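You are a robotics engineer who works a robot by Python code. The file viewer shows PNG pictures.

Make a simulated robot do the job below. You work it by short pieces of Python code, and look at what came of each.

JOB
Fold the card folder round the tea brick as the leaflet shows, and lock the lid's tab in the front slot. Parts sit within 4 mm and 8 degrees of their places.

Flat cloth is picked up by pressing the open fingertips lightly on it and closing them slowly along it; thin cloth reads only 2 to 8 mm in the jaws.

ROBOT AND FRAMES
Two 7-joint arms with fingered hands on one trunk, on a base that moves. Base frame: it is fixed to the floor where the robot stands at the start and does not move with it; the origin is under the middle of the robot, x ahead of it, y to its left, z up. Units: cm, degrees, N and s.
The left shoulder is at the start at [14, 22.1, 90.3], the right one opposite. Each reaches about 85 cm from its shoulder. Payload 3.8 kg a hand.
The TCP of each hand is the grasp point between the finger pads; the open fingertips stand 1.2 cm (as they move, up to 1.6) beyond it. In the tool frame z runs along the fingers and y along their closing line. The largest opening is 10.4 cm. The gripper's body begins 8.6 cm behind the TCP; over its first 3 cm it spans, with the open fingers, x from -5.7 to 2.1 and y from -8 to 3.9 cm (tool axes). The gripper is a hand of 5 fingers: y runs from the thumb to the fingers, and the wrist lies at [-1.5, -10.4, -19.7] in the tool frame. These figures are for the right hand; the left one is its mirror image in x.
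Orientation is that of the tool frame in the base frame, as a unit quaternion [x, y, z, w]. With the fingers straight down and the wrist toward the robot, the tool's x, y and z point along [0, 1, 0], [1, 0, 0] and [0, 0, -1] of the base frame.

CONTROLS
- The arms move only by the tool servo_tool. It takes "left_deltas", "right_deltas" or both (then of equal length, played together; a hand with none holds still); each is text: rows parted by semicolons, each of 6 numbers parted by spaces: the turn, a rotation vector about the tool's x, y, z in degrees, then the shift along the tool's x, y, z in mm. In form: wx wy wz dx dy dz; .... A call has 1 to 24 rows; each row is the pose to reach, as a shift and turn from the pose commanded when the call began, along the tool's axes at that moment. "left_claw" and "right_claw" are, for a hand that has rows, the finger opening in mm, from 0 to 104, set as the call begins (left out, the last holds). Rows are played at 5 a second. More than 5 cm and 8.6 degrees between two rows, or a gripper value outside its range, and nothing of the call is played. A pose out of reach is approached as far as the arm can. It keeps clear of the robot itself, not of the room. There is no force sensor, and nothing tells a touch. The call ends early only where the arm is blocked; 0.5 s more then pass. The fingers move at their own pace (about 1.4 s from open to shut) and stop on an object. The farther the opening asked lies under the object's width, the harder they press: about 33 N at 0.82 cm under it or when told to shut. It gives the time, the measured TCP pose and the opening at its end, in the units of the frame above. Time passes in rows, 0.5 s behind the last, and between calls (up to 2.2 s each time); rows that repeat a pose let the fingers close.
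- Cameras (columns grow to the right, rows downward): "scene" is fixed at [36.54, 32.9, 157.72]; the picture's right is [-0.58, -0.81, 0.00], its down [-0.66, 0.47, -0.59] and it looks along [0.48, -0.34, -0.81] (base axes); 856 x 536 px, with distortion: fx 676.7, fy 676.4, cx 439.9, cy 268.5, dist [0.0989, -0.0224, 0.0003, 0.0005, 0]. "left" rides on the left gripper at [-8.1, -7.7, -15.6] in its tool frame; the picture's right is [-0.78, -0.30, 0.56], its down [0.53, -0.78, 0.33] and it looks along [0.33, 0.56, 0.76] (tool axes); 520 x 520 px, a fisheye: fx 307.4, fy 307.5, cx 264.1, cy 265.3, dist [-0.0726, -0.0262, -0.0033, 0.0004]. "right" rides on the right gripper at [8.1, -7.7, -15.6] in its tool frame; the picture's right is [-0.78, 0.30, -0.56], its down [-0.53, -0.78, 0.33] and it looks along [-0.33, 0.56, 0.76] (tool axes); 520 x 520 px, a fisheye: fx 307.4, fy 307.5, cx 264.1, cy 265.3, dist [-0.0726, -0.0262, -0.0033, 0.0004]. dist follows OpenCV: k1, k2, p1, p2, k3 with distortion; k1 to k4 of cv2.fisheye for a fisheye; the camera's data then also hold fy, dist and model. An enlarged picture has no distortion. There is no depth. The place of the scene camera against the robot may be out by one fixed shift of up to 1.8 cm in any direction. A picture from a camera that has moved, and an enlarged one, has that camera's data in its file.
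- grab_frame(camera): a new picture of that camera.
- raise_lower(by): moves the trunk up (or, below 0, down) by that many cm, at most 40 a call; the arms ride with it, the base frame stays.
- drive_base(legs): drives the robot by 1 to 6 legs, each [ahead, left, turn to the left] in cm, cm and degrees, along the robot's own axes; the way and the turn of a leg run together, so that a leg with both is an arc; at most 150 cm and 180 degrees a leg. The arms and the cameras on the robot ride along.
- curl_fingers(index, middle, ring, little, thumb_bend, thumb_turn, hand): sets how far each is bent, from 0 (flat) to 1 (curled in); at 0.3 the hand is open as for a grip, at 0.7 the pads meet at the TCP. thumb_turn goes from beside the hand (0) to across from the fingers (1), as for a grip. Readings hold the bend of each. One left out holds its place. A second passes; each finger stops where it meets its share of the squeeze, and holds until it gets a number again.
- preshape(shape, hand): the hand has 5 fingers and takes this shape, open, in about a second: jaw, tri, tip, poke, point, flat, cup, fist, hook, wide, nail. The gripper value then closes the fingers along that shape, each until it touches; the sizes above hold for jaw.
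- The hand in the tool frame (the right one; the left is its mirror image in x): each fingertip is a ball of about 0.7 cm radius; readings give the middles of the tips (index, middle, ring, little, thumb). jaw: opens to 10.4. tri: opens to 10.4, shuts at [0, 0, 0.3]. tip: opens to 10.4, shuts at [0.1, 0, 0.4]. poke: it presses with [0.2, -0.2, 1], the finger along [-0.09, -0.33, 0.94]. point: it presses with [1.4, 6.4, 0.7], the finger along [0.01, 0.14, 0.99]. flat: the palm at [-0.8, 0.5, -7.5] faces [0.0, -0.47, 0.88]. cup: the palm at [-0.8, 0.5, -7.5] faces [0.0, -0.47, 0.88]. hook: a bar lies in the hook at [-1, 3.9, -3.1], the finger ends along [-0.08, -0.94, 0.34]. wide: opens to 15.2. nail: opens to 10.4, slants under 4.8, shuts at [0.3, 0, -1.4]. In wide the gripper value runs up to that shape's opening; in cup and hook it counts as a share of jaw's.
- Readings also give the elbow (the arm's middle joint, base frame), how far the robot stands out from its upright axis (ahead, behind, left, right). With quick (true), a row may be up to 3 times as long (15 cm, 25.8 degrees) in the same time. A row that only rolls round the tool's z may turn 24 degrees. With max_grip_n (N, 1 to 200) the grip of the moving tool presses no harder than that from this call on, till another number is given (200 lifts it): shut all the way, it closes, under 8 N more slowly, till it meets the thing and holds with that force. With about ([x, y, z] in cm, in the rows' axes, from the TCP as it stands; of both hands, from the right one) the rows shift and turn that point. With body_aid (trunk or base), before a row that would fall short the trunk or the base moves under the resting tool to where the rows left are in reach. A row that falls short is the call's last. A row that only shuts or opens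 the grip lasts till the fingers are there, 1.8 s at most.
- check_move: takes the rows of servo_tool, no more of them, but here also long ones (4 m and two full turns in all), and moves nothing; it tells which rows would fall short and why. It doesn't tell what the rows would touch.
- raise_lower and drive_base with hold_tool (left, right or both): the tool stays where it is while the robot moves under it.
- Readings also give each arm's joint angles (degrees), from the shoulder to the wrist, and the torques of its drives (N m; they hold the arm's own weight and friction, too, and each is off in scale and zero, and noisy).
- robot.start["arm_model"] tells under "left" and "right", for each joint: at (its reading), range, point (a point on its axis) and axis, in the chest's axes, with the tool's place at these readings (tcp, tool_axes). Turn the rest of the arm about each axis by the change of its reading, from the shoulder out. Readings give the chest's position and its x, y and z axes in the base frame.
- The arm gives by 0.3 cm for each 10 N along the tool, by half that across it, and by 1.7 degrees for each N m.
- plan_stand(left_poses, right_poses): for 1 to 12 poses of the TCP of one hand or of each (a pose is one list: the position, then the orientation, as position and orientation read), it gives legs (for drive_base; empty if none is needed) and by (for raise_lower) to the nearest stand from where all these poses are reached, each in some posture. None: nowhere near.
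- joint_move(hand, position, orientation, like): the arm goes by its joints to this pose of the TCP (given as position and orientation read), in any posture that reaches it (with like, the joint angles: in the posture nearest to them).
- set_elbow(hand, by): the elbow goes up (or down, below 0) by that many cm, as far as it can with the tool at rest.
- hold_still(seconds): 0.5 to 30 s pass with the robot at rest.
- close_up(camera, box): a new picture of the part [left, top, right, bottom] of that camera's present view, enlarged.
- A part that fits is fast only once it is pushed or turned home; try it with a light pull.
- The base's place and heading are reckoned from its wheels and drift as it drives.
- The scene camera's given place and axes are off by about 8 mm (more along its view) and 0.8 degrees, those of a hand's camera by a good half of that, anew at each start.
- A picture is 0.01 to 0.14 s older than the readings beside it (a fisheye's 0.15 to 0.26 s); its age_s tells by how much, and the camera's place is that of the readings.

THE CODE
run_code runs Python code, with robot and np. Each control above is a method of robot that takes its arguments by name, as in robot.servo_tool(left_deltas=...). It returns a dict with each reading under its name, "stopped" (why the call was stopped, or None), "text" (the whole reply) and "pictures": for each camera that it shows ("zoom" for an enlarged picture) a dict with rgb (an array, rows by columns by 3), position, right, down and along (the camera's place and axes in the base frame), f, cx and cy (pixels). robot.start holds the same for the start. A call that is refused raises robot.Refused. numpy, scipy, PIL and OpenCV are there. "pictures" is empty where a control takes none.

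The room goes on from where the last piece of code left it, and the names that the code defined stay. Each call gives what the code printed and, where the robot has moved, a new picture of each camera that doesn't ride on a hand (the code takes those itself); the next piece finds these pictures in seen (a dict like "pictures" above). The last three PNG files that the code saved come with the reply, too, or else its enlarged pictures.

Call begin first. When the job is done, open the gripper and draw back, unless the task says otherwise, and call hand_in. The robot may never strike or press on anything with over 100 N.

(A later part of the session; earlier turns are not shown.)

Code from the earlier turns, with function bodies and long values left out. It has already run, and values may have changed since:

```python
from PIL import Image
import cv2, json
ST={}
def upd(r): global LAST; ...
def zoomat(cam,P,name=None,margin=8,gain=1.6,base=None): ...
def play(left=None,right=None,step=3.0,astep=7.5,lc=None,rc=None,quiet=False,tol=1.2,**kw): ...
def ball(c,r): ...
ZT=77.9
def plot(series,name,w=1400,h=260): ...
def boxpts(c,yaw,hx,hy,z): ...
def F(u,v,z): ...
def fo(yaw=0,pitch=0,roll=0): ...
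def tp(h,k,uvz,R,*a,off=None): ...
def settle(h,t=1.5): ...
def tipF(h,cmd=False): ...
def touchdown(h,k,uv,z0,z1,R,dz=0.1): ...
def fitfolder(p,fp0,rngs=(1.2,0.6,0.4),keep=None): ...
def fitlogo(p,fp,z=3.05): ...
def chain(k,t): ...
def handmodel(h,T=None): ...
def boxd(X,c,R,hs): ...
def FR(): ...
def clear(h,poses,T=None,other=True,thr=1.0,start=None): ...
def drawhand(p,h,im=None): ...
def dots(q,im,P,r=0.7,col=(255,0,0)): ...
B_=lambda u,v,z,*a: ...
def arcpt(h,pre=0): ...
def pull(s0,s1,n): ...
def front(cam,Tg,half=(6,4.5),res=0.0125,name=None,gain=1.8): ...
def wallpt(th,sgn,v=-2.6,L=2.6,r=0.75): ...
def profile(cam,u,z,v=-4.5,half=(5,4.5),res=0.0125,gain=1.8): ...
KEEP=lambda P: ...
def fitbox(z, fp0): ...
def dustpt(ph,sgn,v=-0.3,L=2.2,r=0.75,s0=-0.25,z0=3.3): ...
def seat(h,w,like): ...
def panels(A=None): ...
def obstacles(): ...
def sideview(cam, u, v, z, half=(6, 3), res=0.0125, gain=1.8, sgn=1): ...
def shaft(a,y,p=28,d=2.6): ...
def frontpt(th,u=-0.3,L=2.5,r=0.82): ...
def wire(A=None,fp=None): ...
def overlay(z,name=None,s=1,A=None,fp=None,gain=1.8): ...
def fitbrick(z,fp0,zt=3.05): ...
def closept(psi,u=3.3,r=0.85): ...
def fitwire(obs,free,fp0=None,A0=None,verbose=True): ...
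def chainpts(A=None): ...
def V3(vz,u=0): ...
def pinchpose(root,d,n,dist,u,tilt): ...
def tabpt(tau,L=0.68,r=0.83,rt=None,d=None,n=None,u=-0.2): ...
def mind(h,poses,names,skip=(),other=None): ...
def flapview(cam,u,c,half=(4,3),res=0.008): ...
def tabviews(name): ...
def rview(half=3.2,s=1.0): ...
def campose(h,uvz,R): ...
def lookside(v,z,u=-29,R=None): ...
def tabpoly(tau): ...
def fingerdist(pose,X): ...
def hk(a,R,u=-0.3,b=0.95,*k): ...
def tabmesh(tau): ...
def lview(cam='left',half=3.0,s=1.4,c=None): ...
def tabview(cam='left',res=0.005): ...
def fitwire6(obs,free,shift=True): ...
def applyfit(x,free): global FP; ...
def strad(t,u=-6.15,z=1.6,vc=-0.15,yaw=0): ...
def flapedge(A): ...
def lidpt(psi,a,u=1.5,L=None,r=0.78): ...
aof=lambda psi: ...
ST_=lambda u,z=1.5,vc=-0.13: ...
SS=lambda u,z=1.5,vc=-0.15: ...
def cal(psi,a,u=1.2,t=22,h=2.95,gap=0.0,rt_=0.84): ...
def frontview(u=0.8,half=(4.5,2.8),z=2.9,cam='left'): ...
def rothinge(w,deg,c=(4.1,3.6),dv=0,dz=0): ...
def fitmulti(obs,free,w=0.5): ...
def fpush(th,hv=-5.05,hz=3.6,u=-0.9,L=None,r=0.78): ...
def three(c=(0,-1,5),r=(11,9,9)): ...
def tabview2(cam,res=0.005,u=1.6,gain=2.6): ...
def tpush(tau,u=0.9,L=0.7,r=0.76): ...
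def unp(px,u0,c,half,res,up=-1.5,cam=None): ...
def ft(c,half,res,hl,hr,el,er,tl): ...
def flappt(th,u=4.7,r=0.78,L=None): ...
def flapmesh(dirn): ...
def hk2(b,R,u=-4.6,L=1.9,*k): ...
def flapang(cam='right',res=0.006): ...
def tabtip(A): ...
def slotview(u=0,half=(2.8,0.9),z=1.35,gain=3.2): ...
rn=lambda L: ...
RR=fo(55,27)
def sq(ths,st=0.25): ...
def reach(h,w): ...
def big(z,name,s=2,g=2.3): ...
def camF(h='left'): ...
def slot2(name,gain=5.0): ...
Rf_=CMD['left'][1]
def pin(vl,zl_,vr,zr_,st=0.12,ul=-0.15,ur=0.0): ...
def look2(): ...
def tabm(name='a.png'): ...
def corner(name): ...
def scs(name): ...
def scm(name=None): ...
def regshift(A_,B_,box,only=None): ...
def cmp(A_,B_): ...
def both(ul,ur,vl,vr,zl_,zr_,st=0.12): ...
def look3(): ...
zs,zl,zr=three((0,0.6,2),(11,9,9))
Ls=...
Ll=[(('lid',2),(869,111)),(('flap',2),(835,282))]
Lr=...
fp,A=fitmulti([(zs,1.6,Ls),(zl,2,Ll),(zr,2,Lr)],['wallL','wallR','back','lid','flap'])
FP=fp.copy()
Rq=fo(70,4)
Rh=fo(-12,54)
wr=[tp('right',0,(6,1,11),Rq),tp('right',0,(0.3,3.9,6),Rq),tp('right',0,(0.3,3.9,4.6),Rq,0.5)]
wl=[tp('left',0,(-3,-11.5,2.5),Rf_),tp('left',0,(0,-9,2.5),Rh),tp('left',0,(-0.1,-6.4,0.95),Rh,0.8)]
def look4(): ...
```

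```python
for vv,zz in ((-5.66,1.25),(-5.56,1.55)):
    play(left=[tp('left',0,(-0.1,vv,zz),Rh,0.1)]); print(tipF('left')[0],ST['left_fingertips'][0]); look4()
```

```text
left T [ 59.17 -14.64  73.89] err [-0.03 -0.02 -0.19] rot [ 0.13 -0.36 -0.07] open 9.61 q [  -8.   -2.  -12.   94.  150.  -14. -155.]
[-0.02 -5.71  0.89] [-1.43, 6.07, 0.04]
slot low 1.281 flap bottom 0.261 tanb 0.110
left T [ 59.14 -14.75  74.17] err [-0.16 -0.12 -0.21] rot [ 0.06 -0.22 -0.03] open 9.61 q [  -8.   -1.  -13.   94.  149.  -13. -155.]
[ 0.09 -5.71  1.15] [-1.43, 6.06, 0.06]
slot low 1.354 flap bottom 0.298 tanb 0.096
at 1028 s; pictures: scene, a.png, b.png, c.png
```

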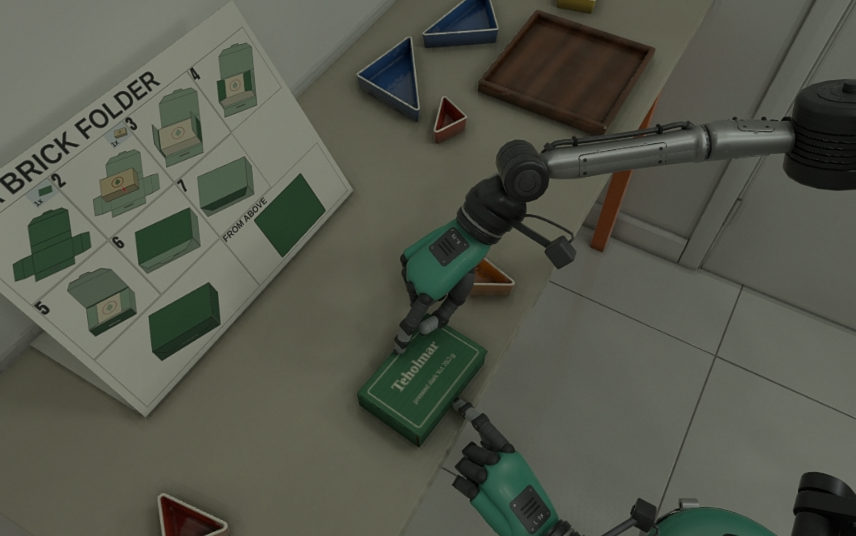

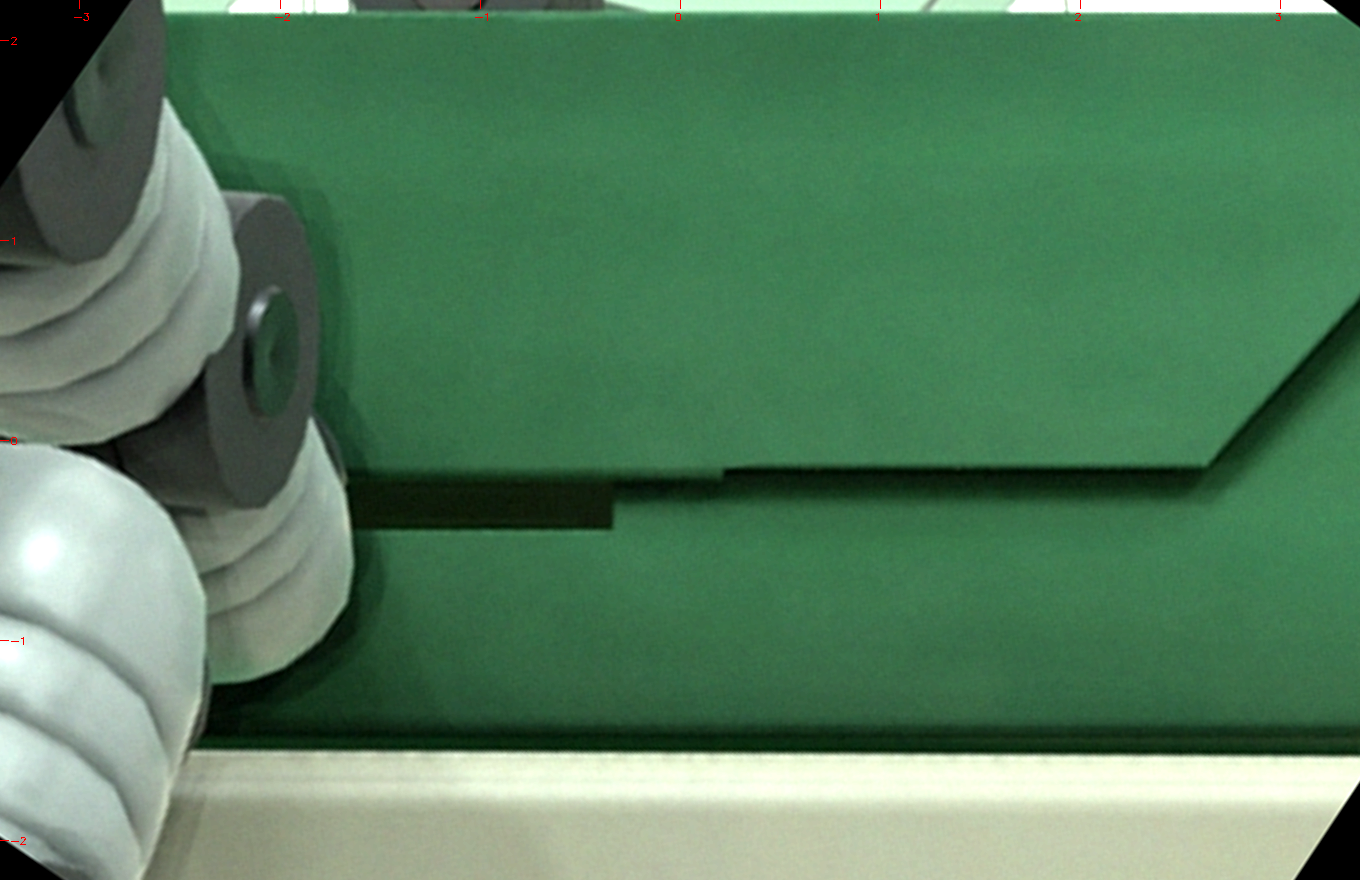

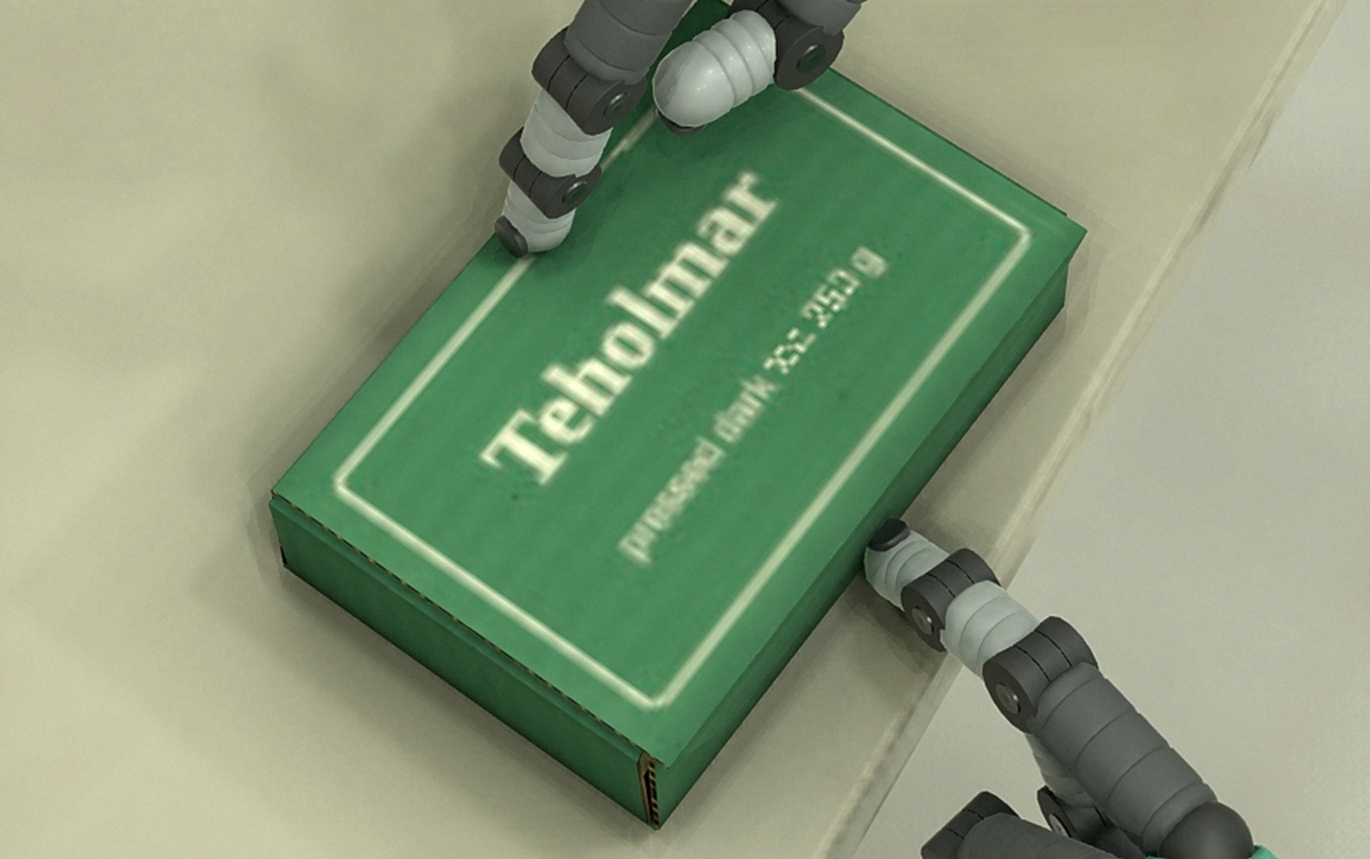

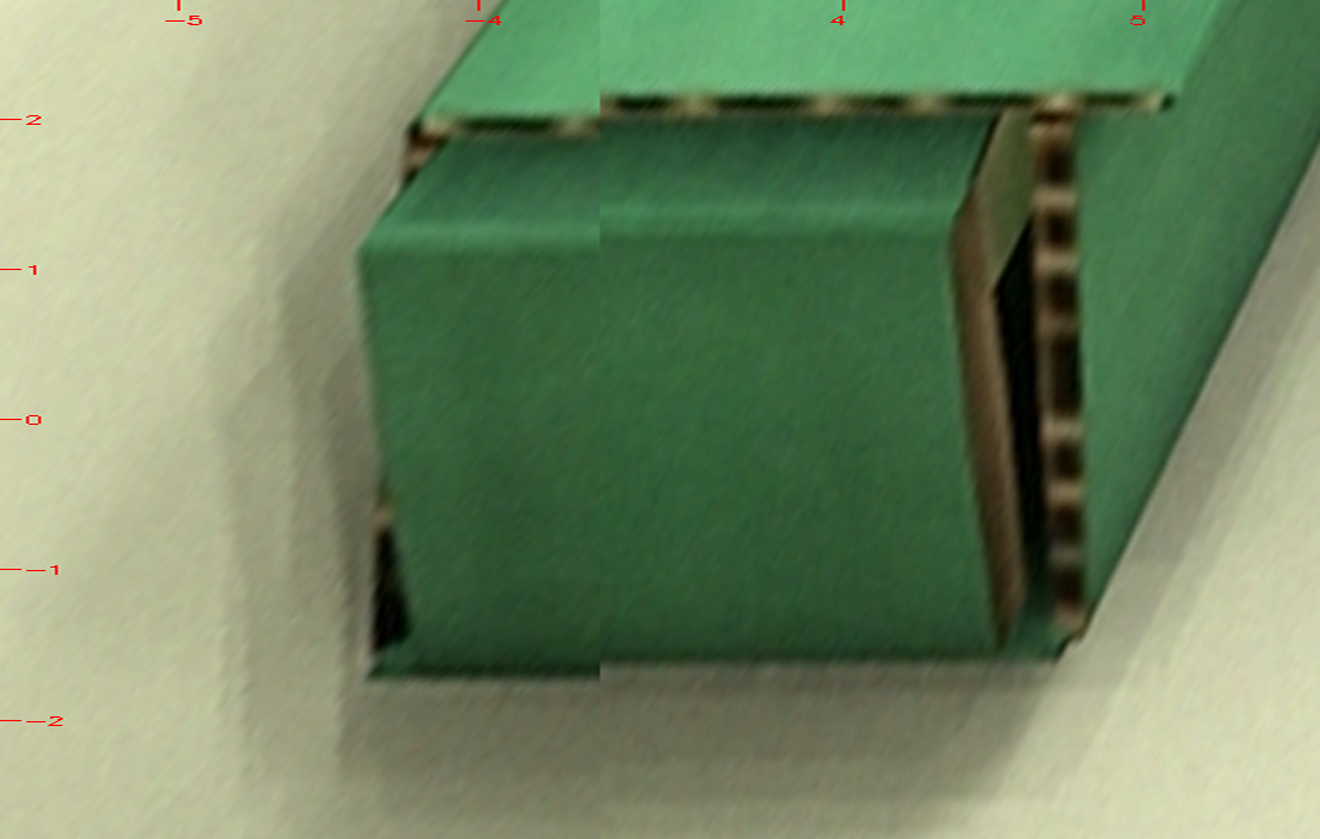

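```python
play(left=[tp('left',0,(-0.1,-5.52,1.8),Rh,0.1)]); print(tipF('left')[0],ST['left_fingertips'][0]); look4()
import shutil; shutil.copy('c.png','d.png')
play(left=[tp('left',0,(-0.1,-5.62,1.3),Rh,0.1),tp('left',0,(-0.1,-5.85,1.0),Rh,0.1),tp('left',0,(-0.1,-6.6,1.0),Rh,0.25)]); print(tipF('left')[0]); look4()
play(right=[tp('right',0,(0.45,3.55,3.75),Rq,0.12),tp('right',0,(0.35,3.65,4.3),Rq,0.12),tp('right',0,(0.3,3.65,6),Rq,0.6),tp('right',0,(6,1,11),Rq),tp('right',0,(14,-5,12),RR)],quiet=True)
play(left=[tp('left',0,(0,-9,2.5),Rh),tp('left',0,(-3,-11.5,2.5),Rf_),tp('left',0,(-5.5,-10.8,-1.2),Rf_)],quiet=True)
upd(robot.hold_still(seconds=0.6))
Image.open('d.png').save('b.png'); scm('c.png'); tabm('a.png')
```

```text
left T [ 59.16 -14.62  74.41] err [-0.18  0.01 -0.22] rot [ 0.06 -0.22 -0.03] open 0.0 q [  -8.   -1.  -13.   95.  149.  -13. -154.]
[-0.02 -5.64  1.58] [-1.43, 6.26, 0.0]
slot low 1.806 flap bottom 0.307 tanb 0.085
left T [ 58.25 -14.52  73.69] err [-0.02 -0.01 -0.14] rot [ 0.04 -0.29  0.14] open 0.0 q [ -10.   -2.  -12.   95.  148.  -14. -154.]
[-0.03 -6.55  0.87]
slot low 1.045 flap bottom 0.286 tanb 0.113
tanb 0.338 tip height 0.424 flap bottom 0.260 alpha 15.6
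at 1039 s; pictures: scene, b.png, c.png, a.png
```

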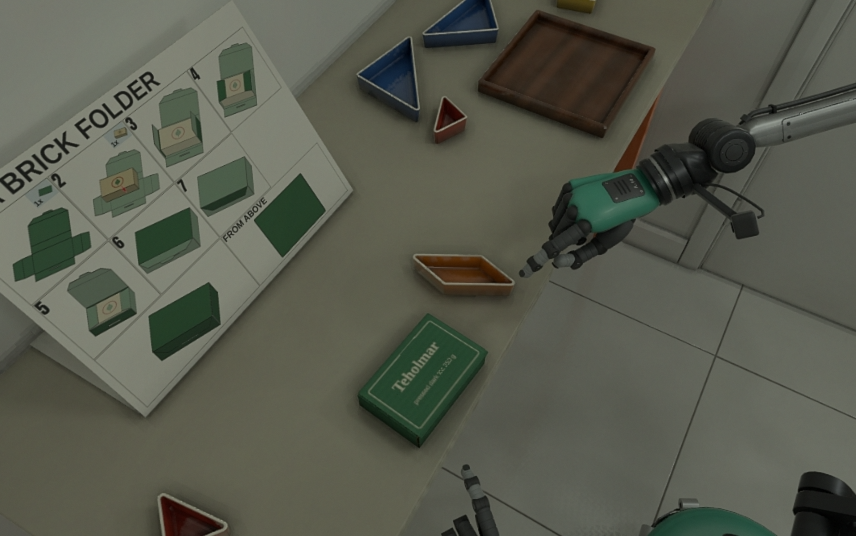

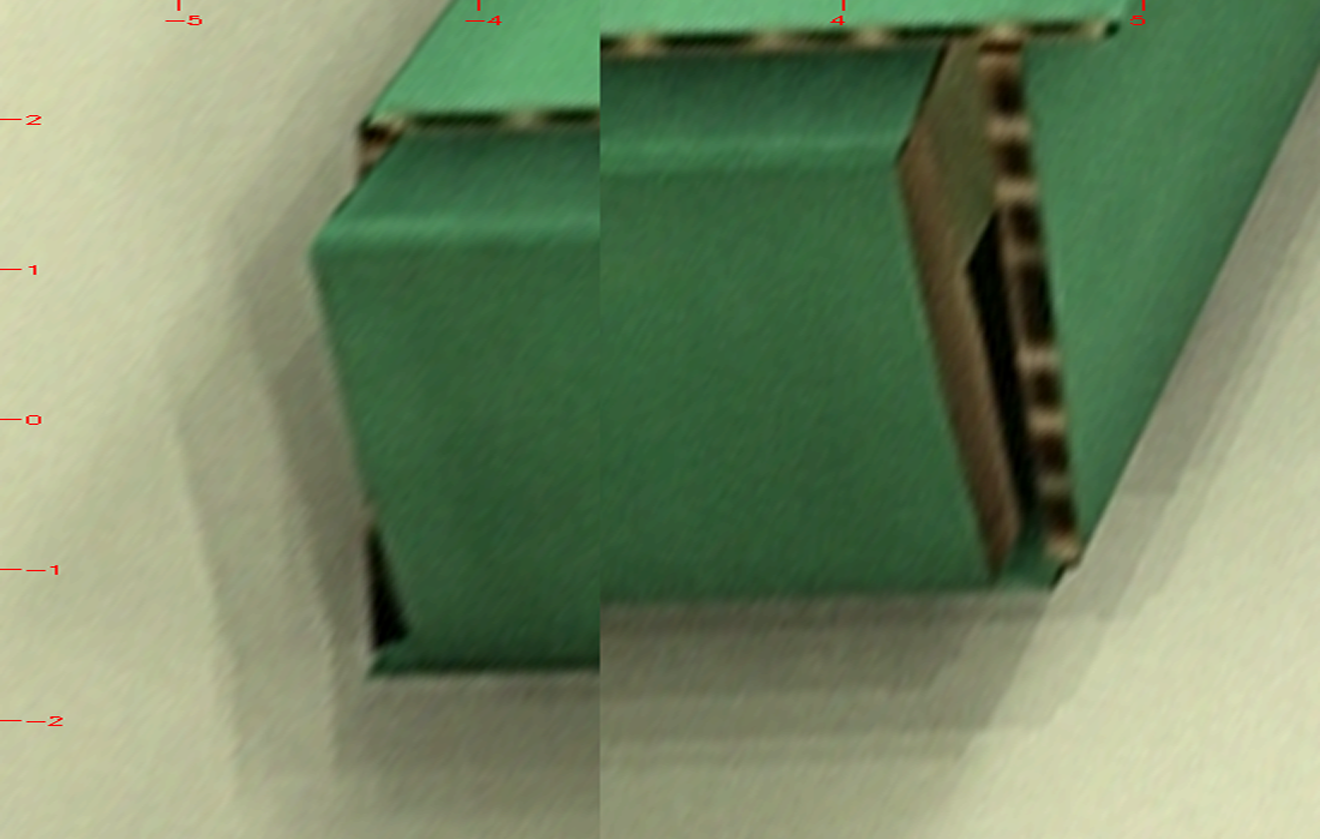

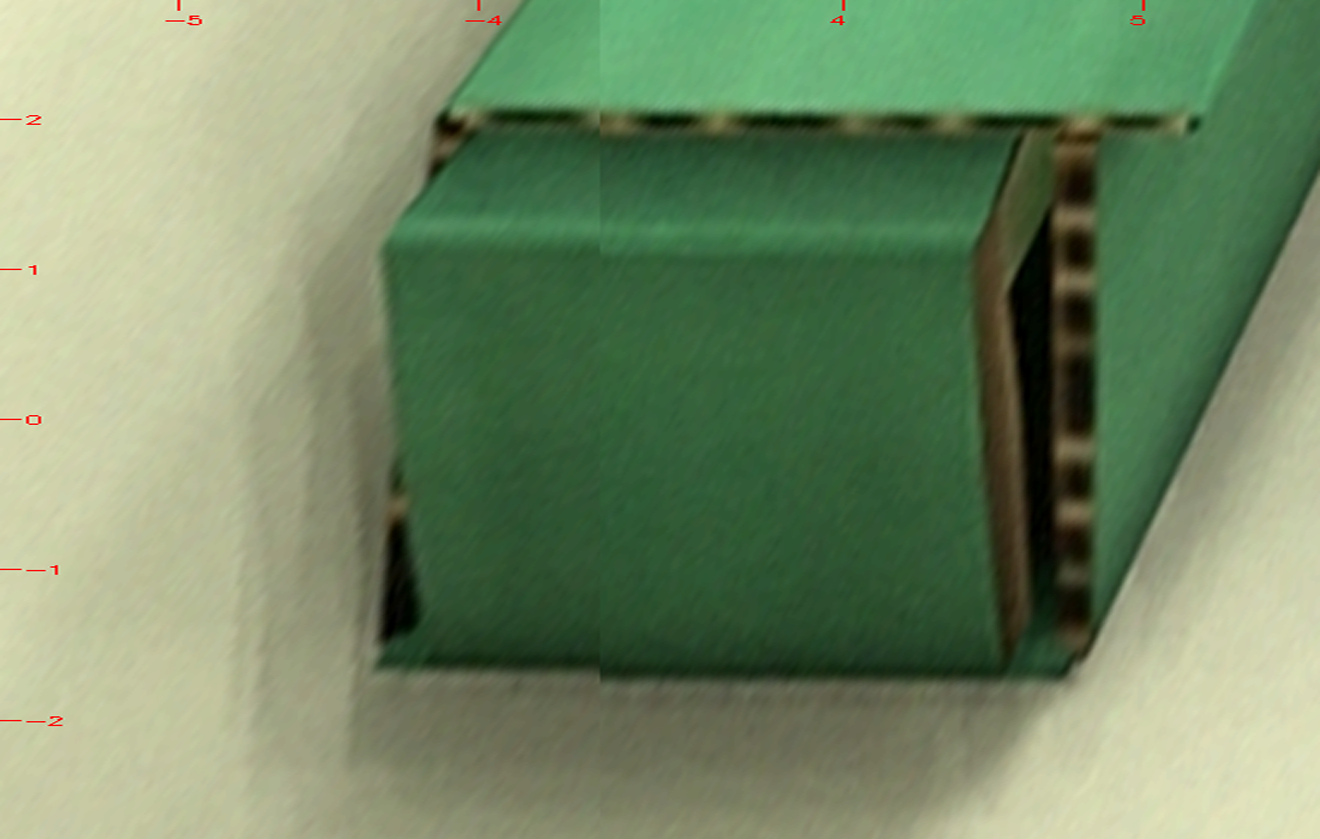

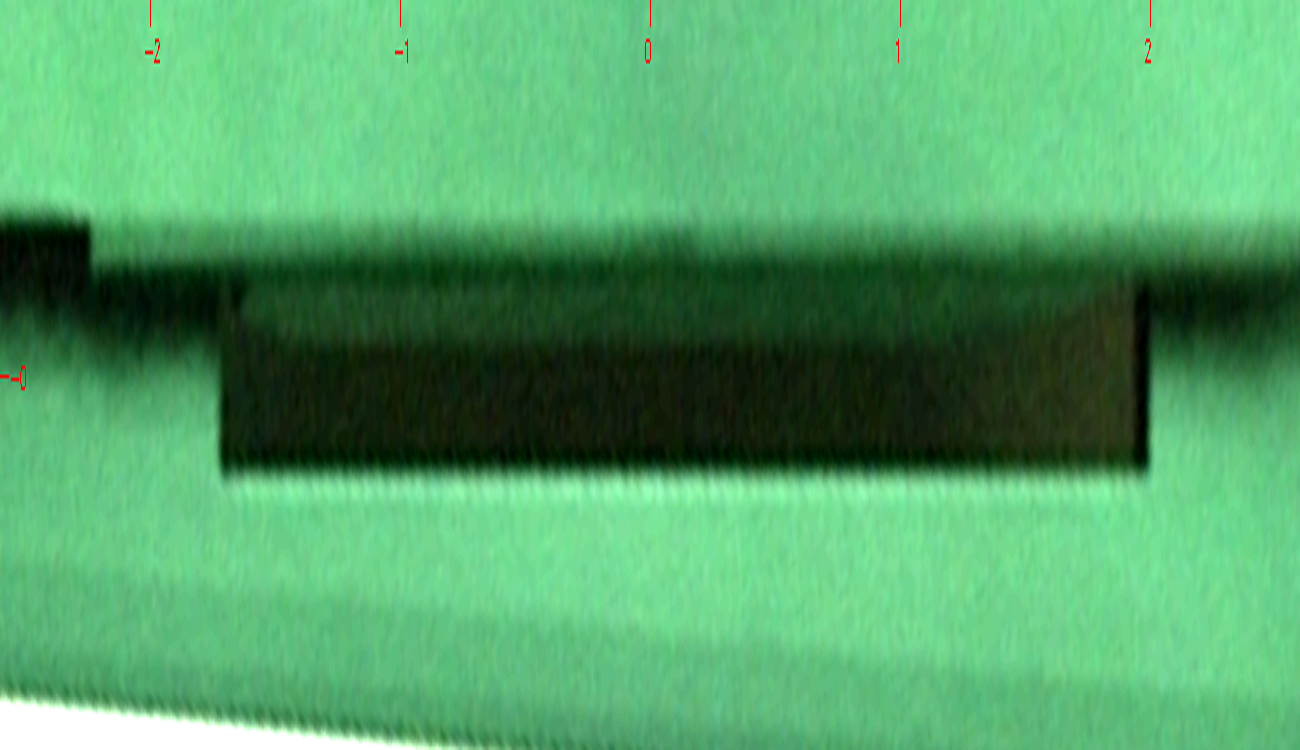

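```python
zs=zoomat('scene',ball(F(0,0,2),11)); big(zs,'b.png',1.6,2.1)
FPold=FP.copy(); d_=F(0.13,-0.22,0); FP=np.r_[d_[:2],FP[2]-0.45,ZT]
overlay(zs,'b.png',1.6)
def tabm(name='a.png'):
    im=profile('left',0,1.3,v=-4.8,half=(3.0,0.5),res=0.004,gain=5.0).astype(float)
    c=camF(); tb=(1.3-c[2])/(-4.8-c[1]); X=lambda a,b:slice(int((3+a)/0.004),int((3+b)/0.004)); y=np.arange(im.shape[0])
    def peak(d,a,b):
        k=a+np.argmax(d[a:b]); w=np.clip(d[k-4:k+5],0,None); return (w*y[k-4:k+5]).sum()/w.sum()
    g=im[:,X(-0.2,0.7),1].mean(1); r=im[:,X(-0.2,0.7),0].mean(1); ys=peak(np.gradient(g),60,240)
    gr=cv2.GaussianBlur((g-r)[:,None],(1,7),0)[:,0]; yt=peak(-np.gradient(gr),int(ys)-56,int(ys)-6)
    ys1=peak(np.gradient(im[:,X(-1.5,-1.0),1].mean(1)),60,240); ys2=peak(np.gradient(im[:,X(1.1,1.6),1].mean(1)),60,240)
    yf=peak(-np.gradient(im[:,X(2.7,2.95),1].mean(1)),max(int(ys)-110,5),int(ys)-55); ysx=ys2+(ys2-ys1)*(2.82-1.35)/2.6
    ht=(ys-yt)*0.004+tb*0.73; hf=(ysx-yf)*0.004-tb*0.14
    print('tanb %.3f tip height %.3f flap bottom %.3f alpha %.1f'%(tb,ht,hf,np.degrees(np.arctan2(ht-(hf-0.06),0.8))))
    Image.fromarray(cv2.resize(im.astype(np.uint8),None,fx=0.9,fy=3,interpolation=cv2.INTER_CUBIC)).save(name)
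tabm('a.png'); scm('c.png')
```

```text
tanb 0.340 tip height 0.420 flap bottom 0.292 alpha 13.2
at 1039 s; pictures: b.png, a.png, c.png
```

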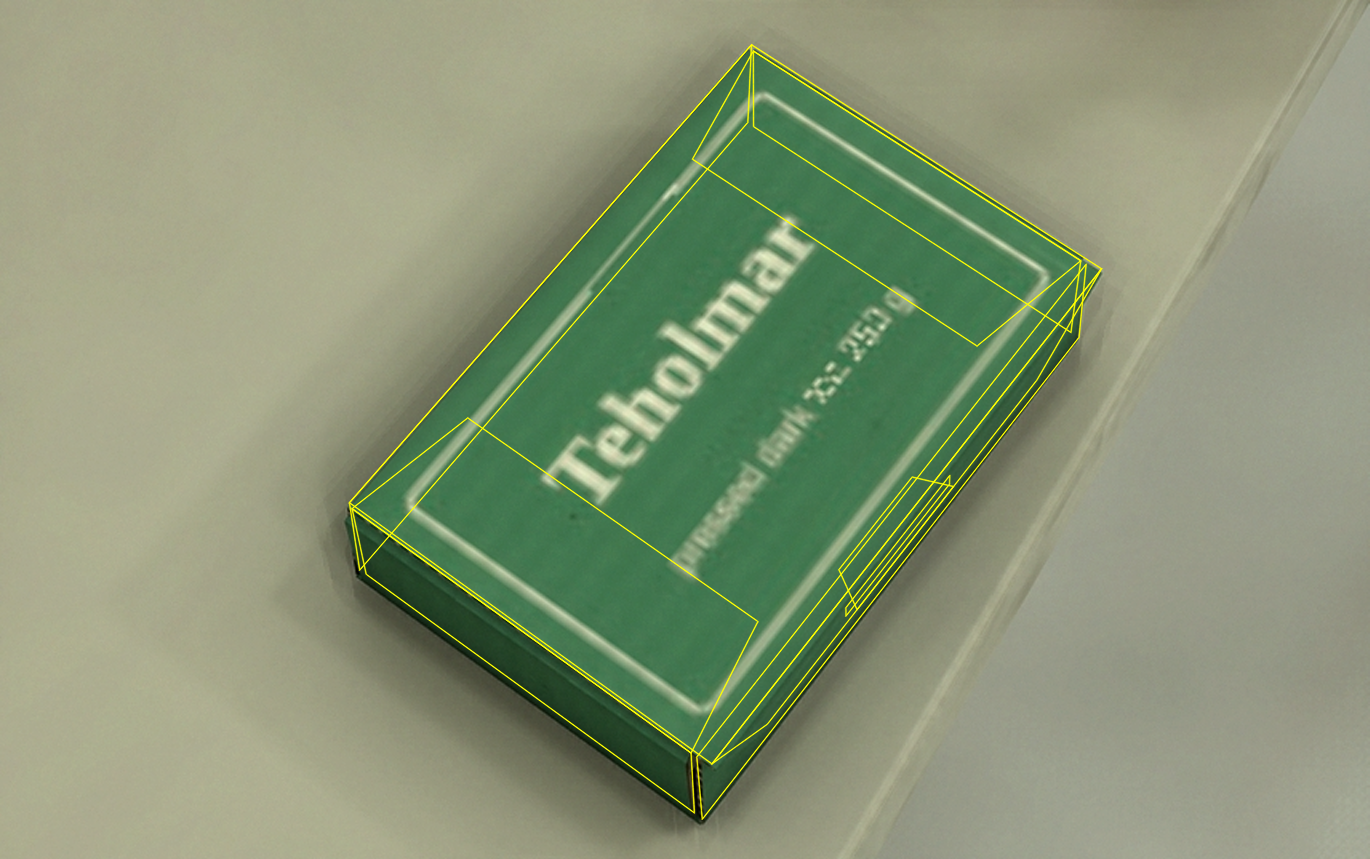

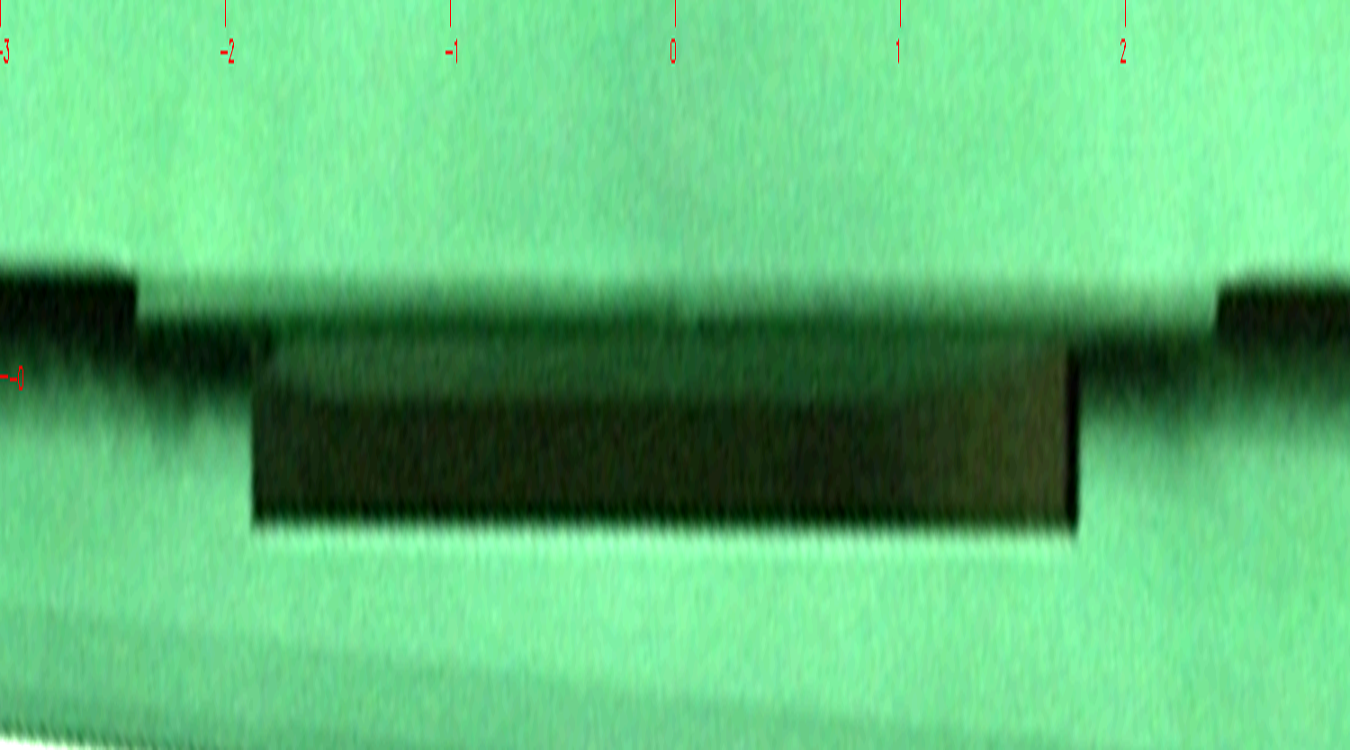

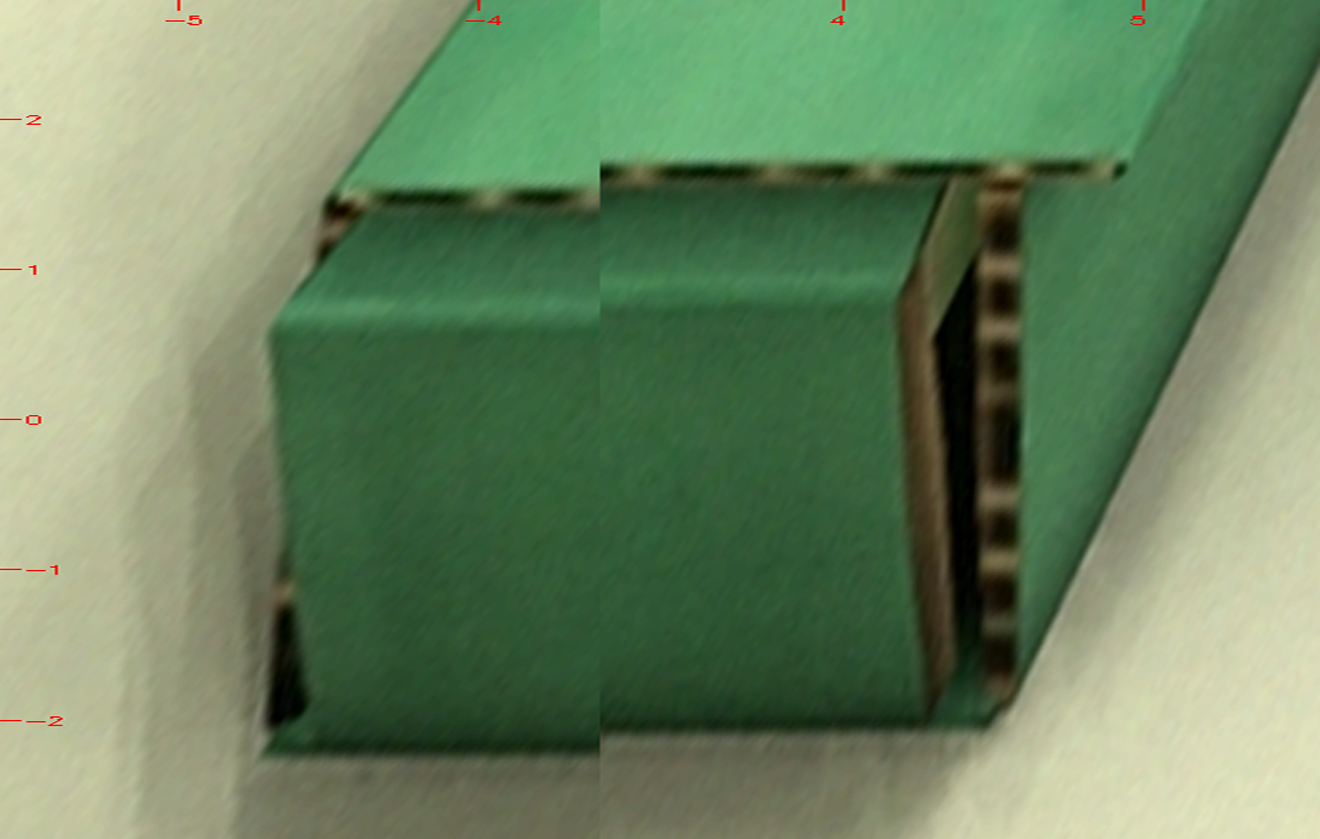

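```python
FP[2]+=0.33; Rq=fo(70,4)
wr=[tp('right',0,(6,1,11),Rq),tp('right',0,(0.2,3.5,6),Rq),tp('right',0,(0.2,3.5,4.2),Rq,0.3),tp('right',0,(0.35,3.5,3.45),Rq,0.12)]
play(right=wr); print(tipF('right')[0]); tabm('a.png'); scm('b.png'); I0=np.array(Image.open('b.png'))
for vv in (3.9,4.25):
    play(right=[tp('right',0,(0.35,vv,3.45),Rq,0.12)]); print(tipF('right')[0]); tabm('a.png'); scm('c.png')
```

```text
right T [ 69.3  -24.91  81.44] err [-0.1   0.04  0.43] rot [ 0.98 -0.37 -0.06] open 0.0 q [ 73.  29. -74.  68.  93. -48. -37.]
[0.33 3.33 4.12]
tanb 0.336 tip height 0.421 flap bottom 0.294 alpha 13.2
right T [ 69.68 -24.82  81.4 ] err [-0.12  0.18  0.39] rot [ 1.02 -0.28  0.41] open 0.0 q [ 73.  28. -74.  66.  93. -49. -38.]
[0.26 3.54 4.14]
tanb 0.335 tip height 0.417 flap bottom 0.287 alpha 13.4
right T [ 69.93 -24.77  81.45] err [-0.22  0.26  0.44] rot [ 1.12 -0.33  0.52] open 0.0 q [ 73.  27. -74.  65.  94. -49. -40.]
[0.21 3.99 4.23]
tanb 0.336 tip height 0.352 flap bottom 0.320 alpha 6.6
at 1045 s; pictures: scene, b.png, a.png, c.png
```

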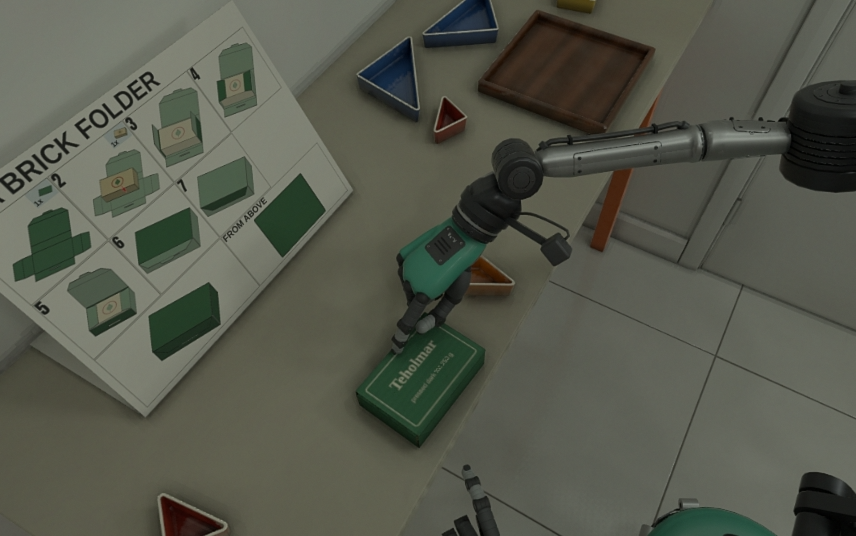

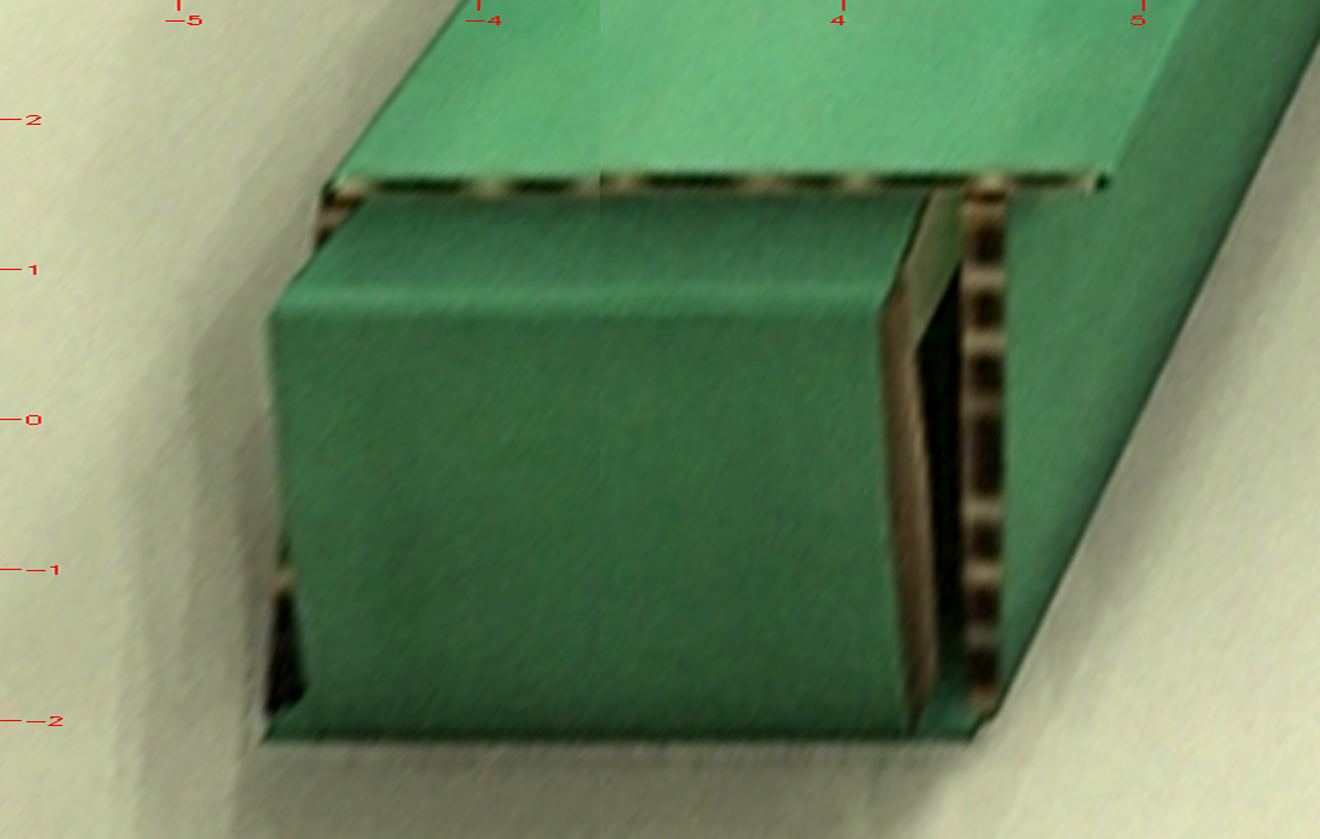

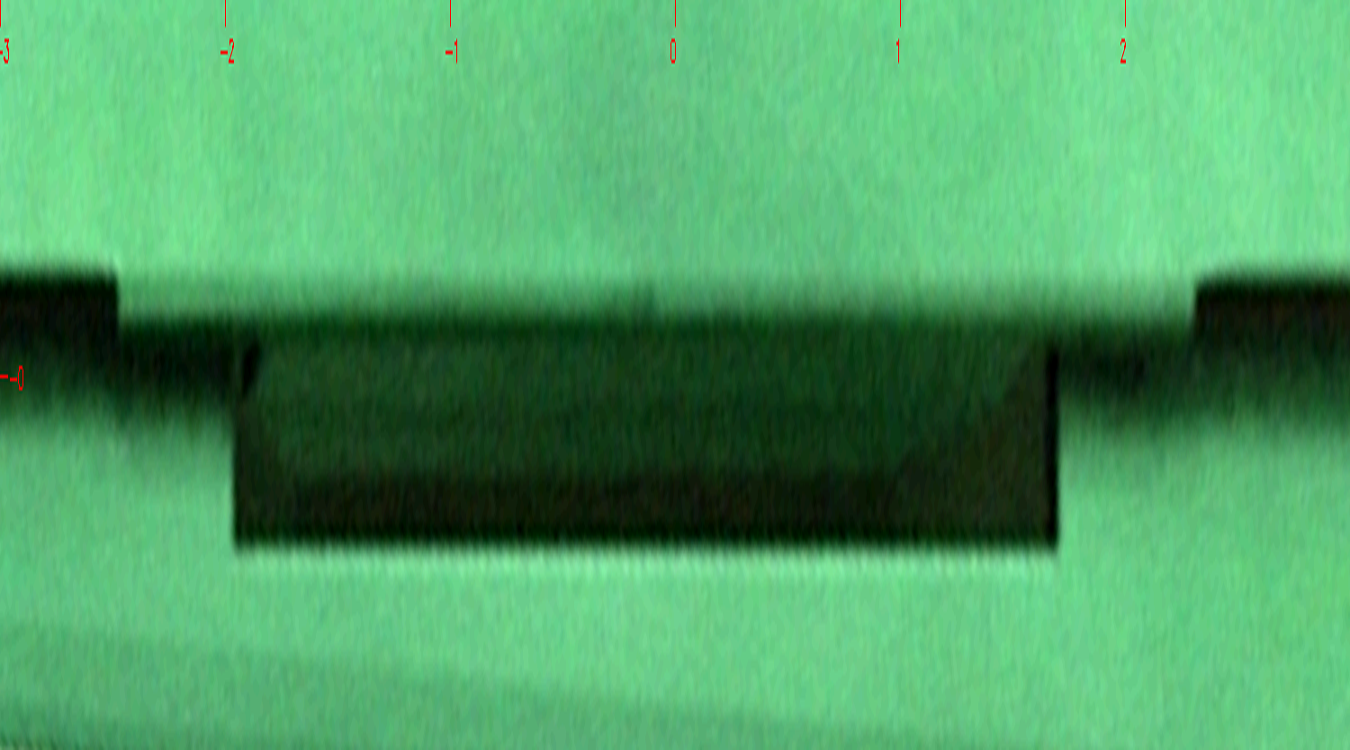

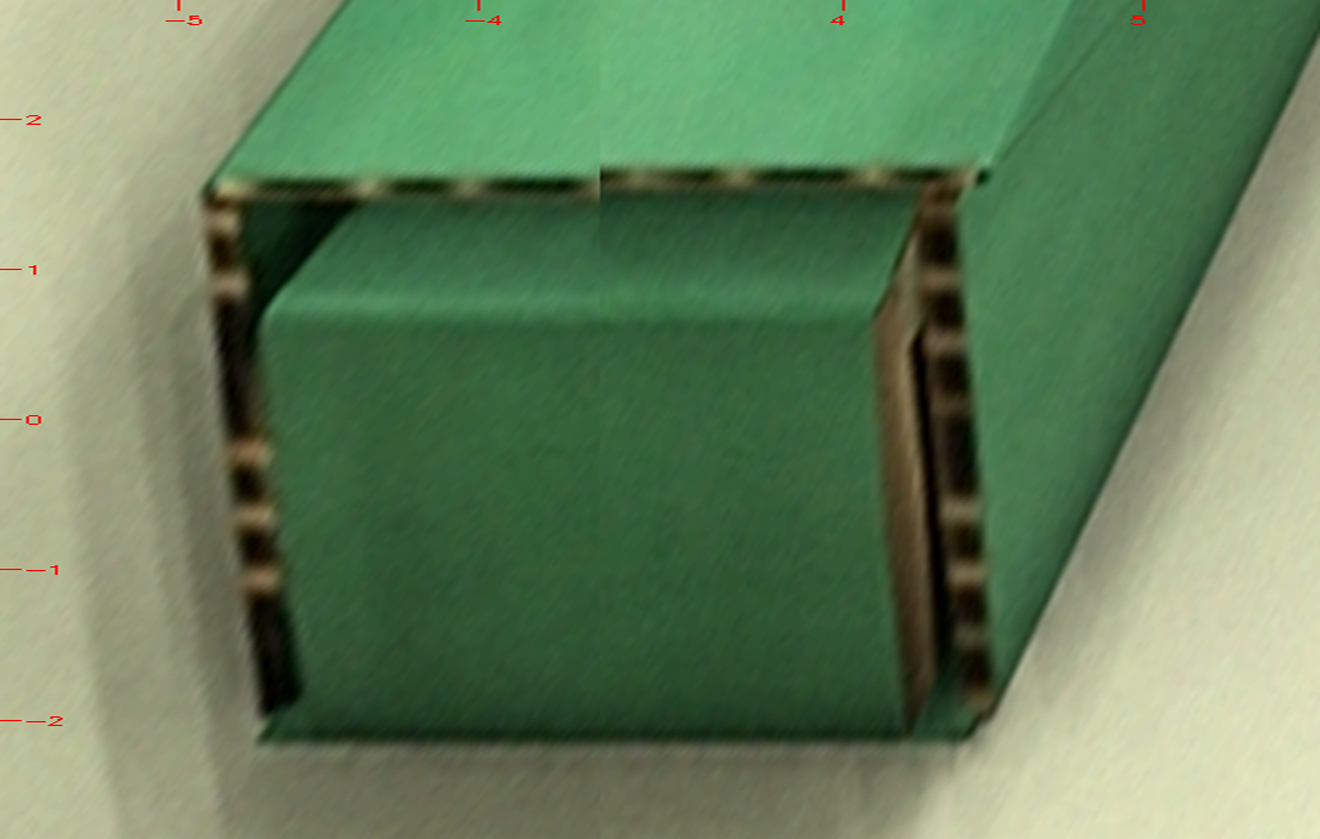

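```python
play(right=[tp('right',0,(0.3,4.1,3.8),Rq,0.1),tp('right',0,(0.2,3.95,4.25),Rq,0.1),tp('right',0,(0.2,3.9,5.2),Rq,0.3)]); print(tipF('right')[0])
upd(robot.hold_still(seconds=1.0)); tabm('a.png'); scm('c.png')
```

```text
right T [ 69.72 -24.97  82.67] err [-0.09 -0.12 -0.09] rot [0.15 0.02 0.06] open 9.59 q [ 74.  28. -74.  67.  92. -50. -36.]
[0.5  3.86 5.18]
tanb 0.339 tip height 0.355 flap bottom 0.361 alpha 3.9
at 1049 s; pictures: scene, a.png, c.png
```

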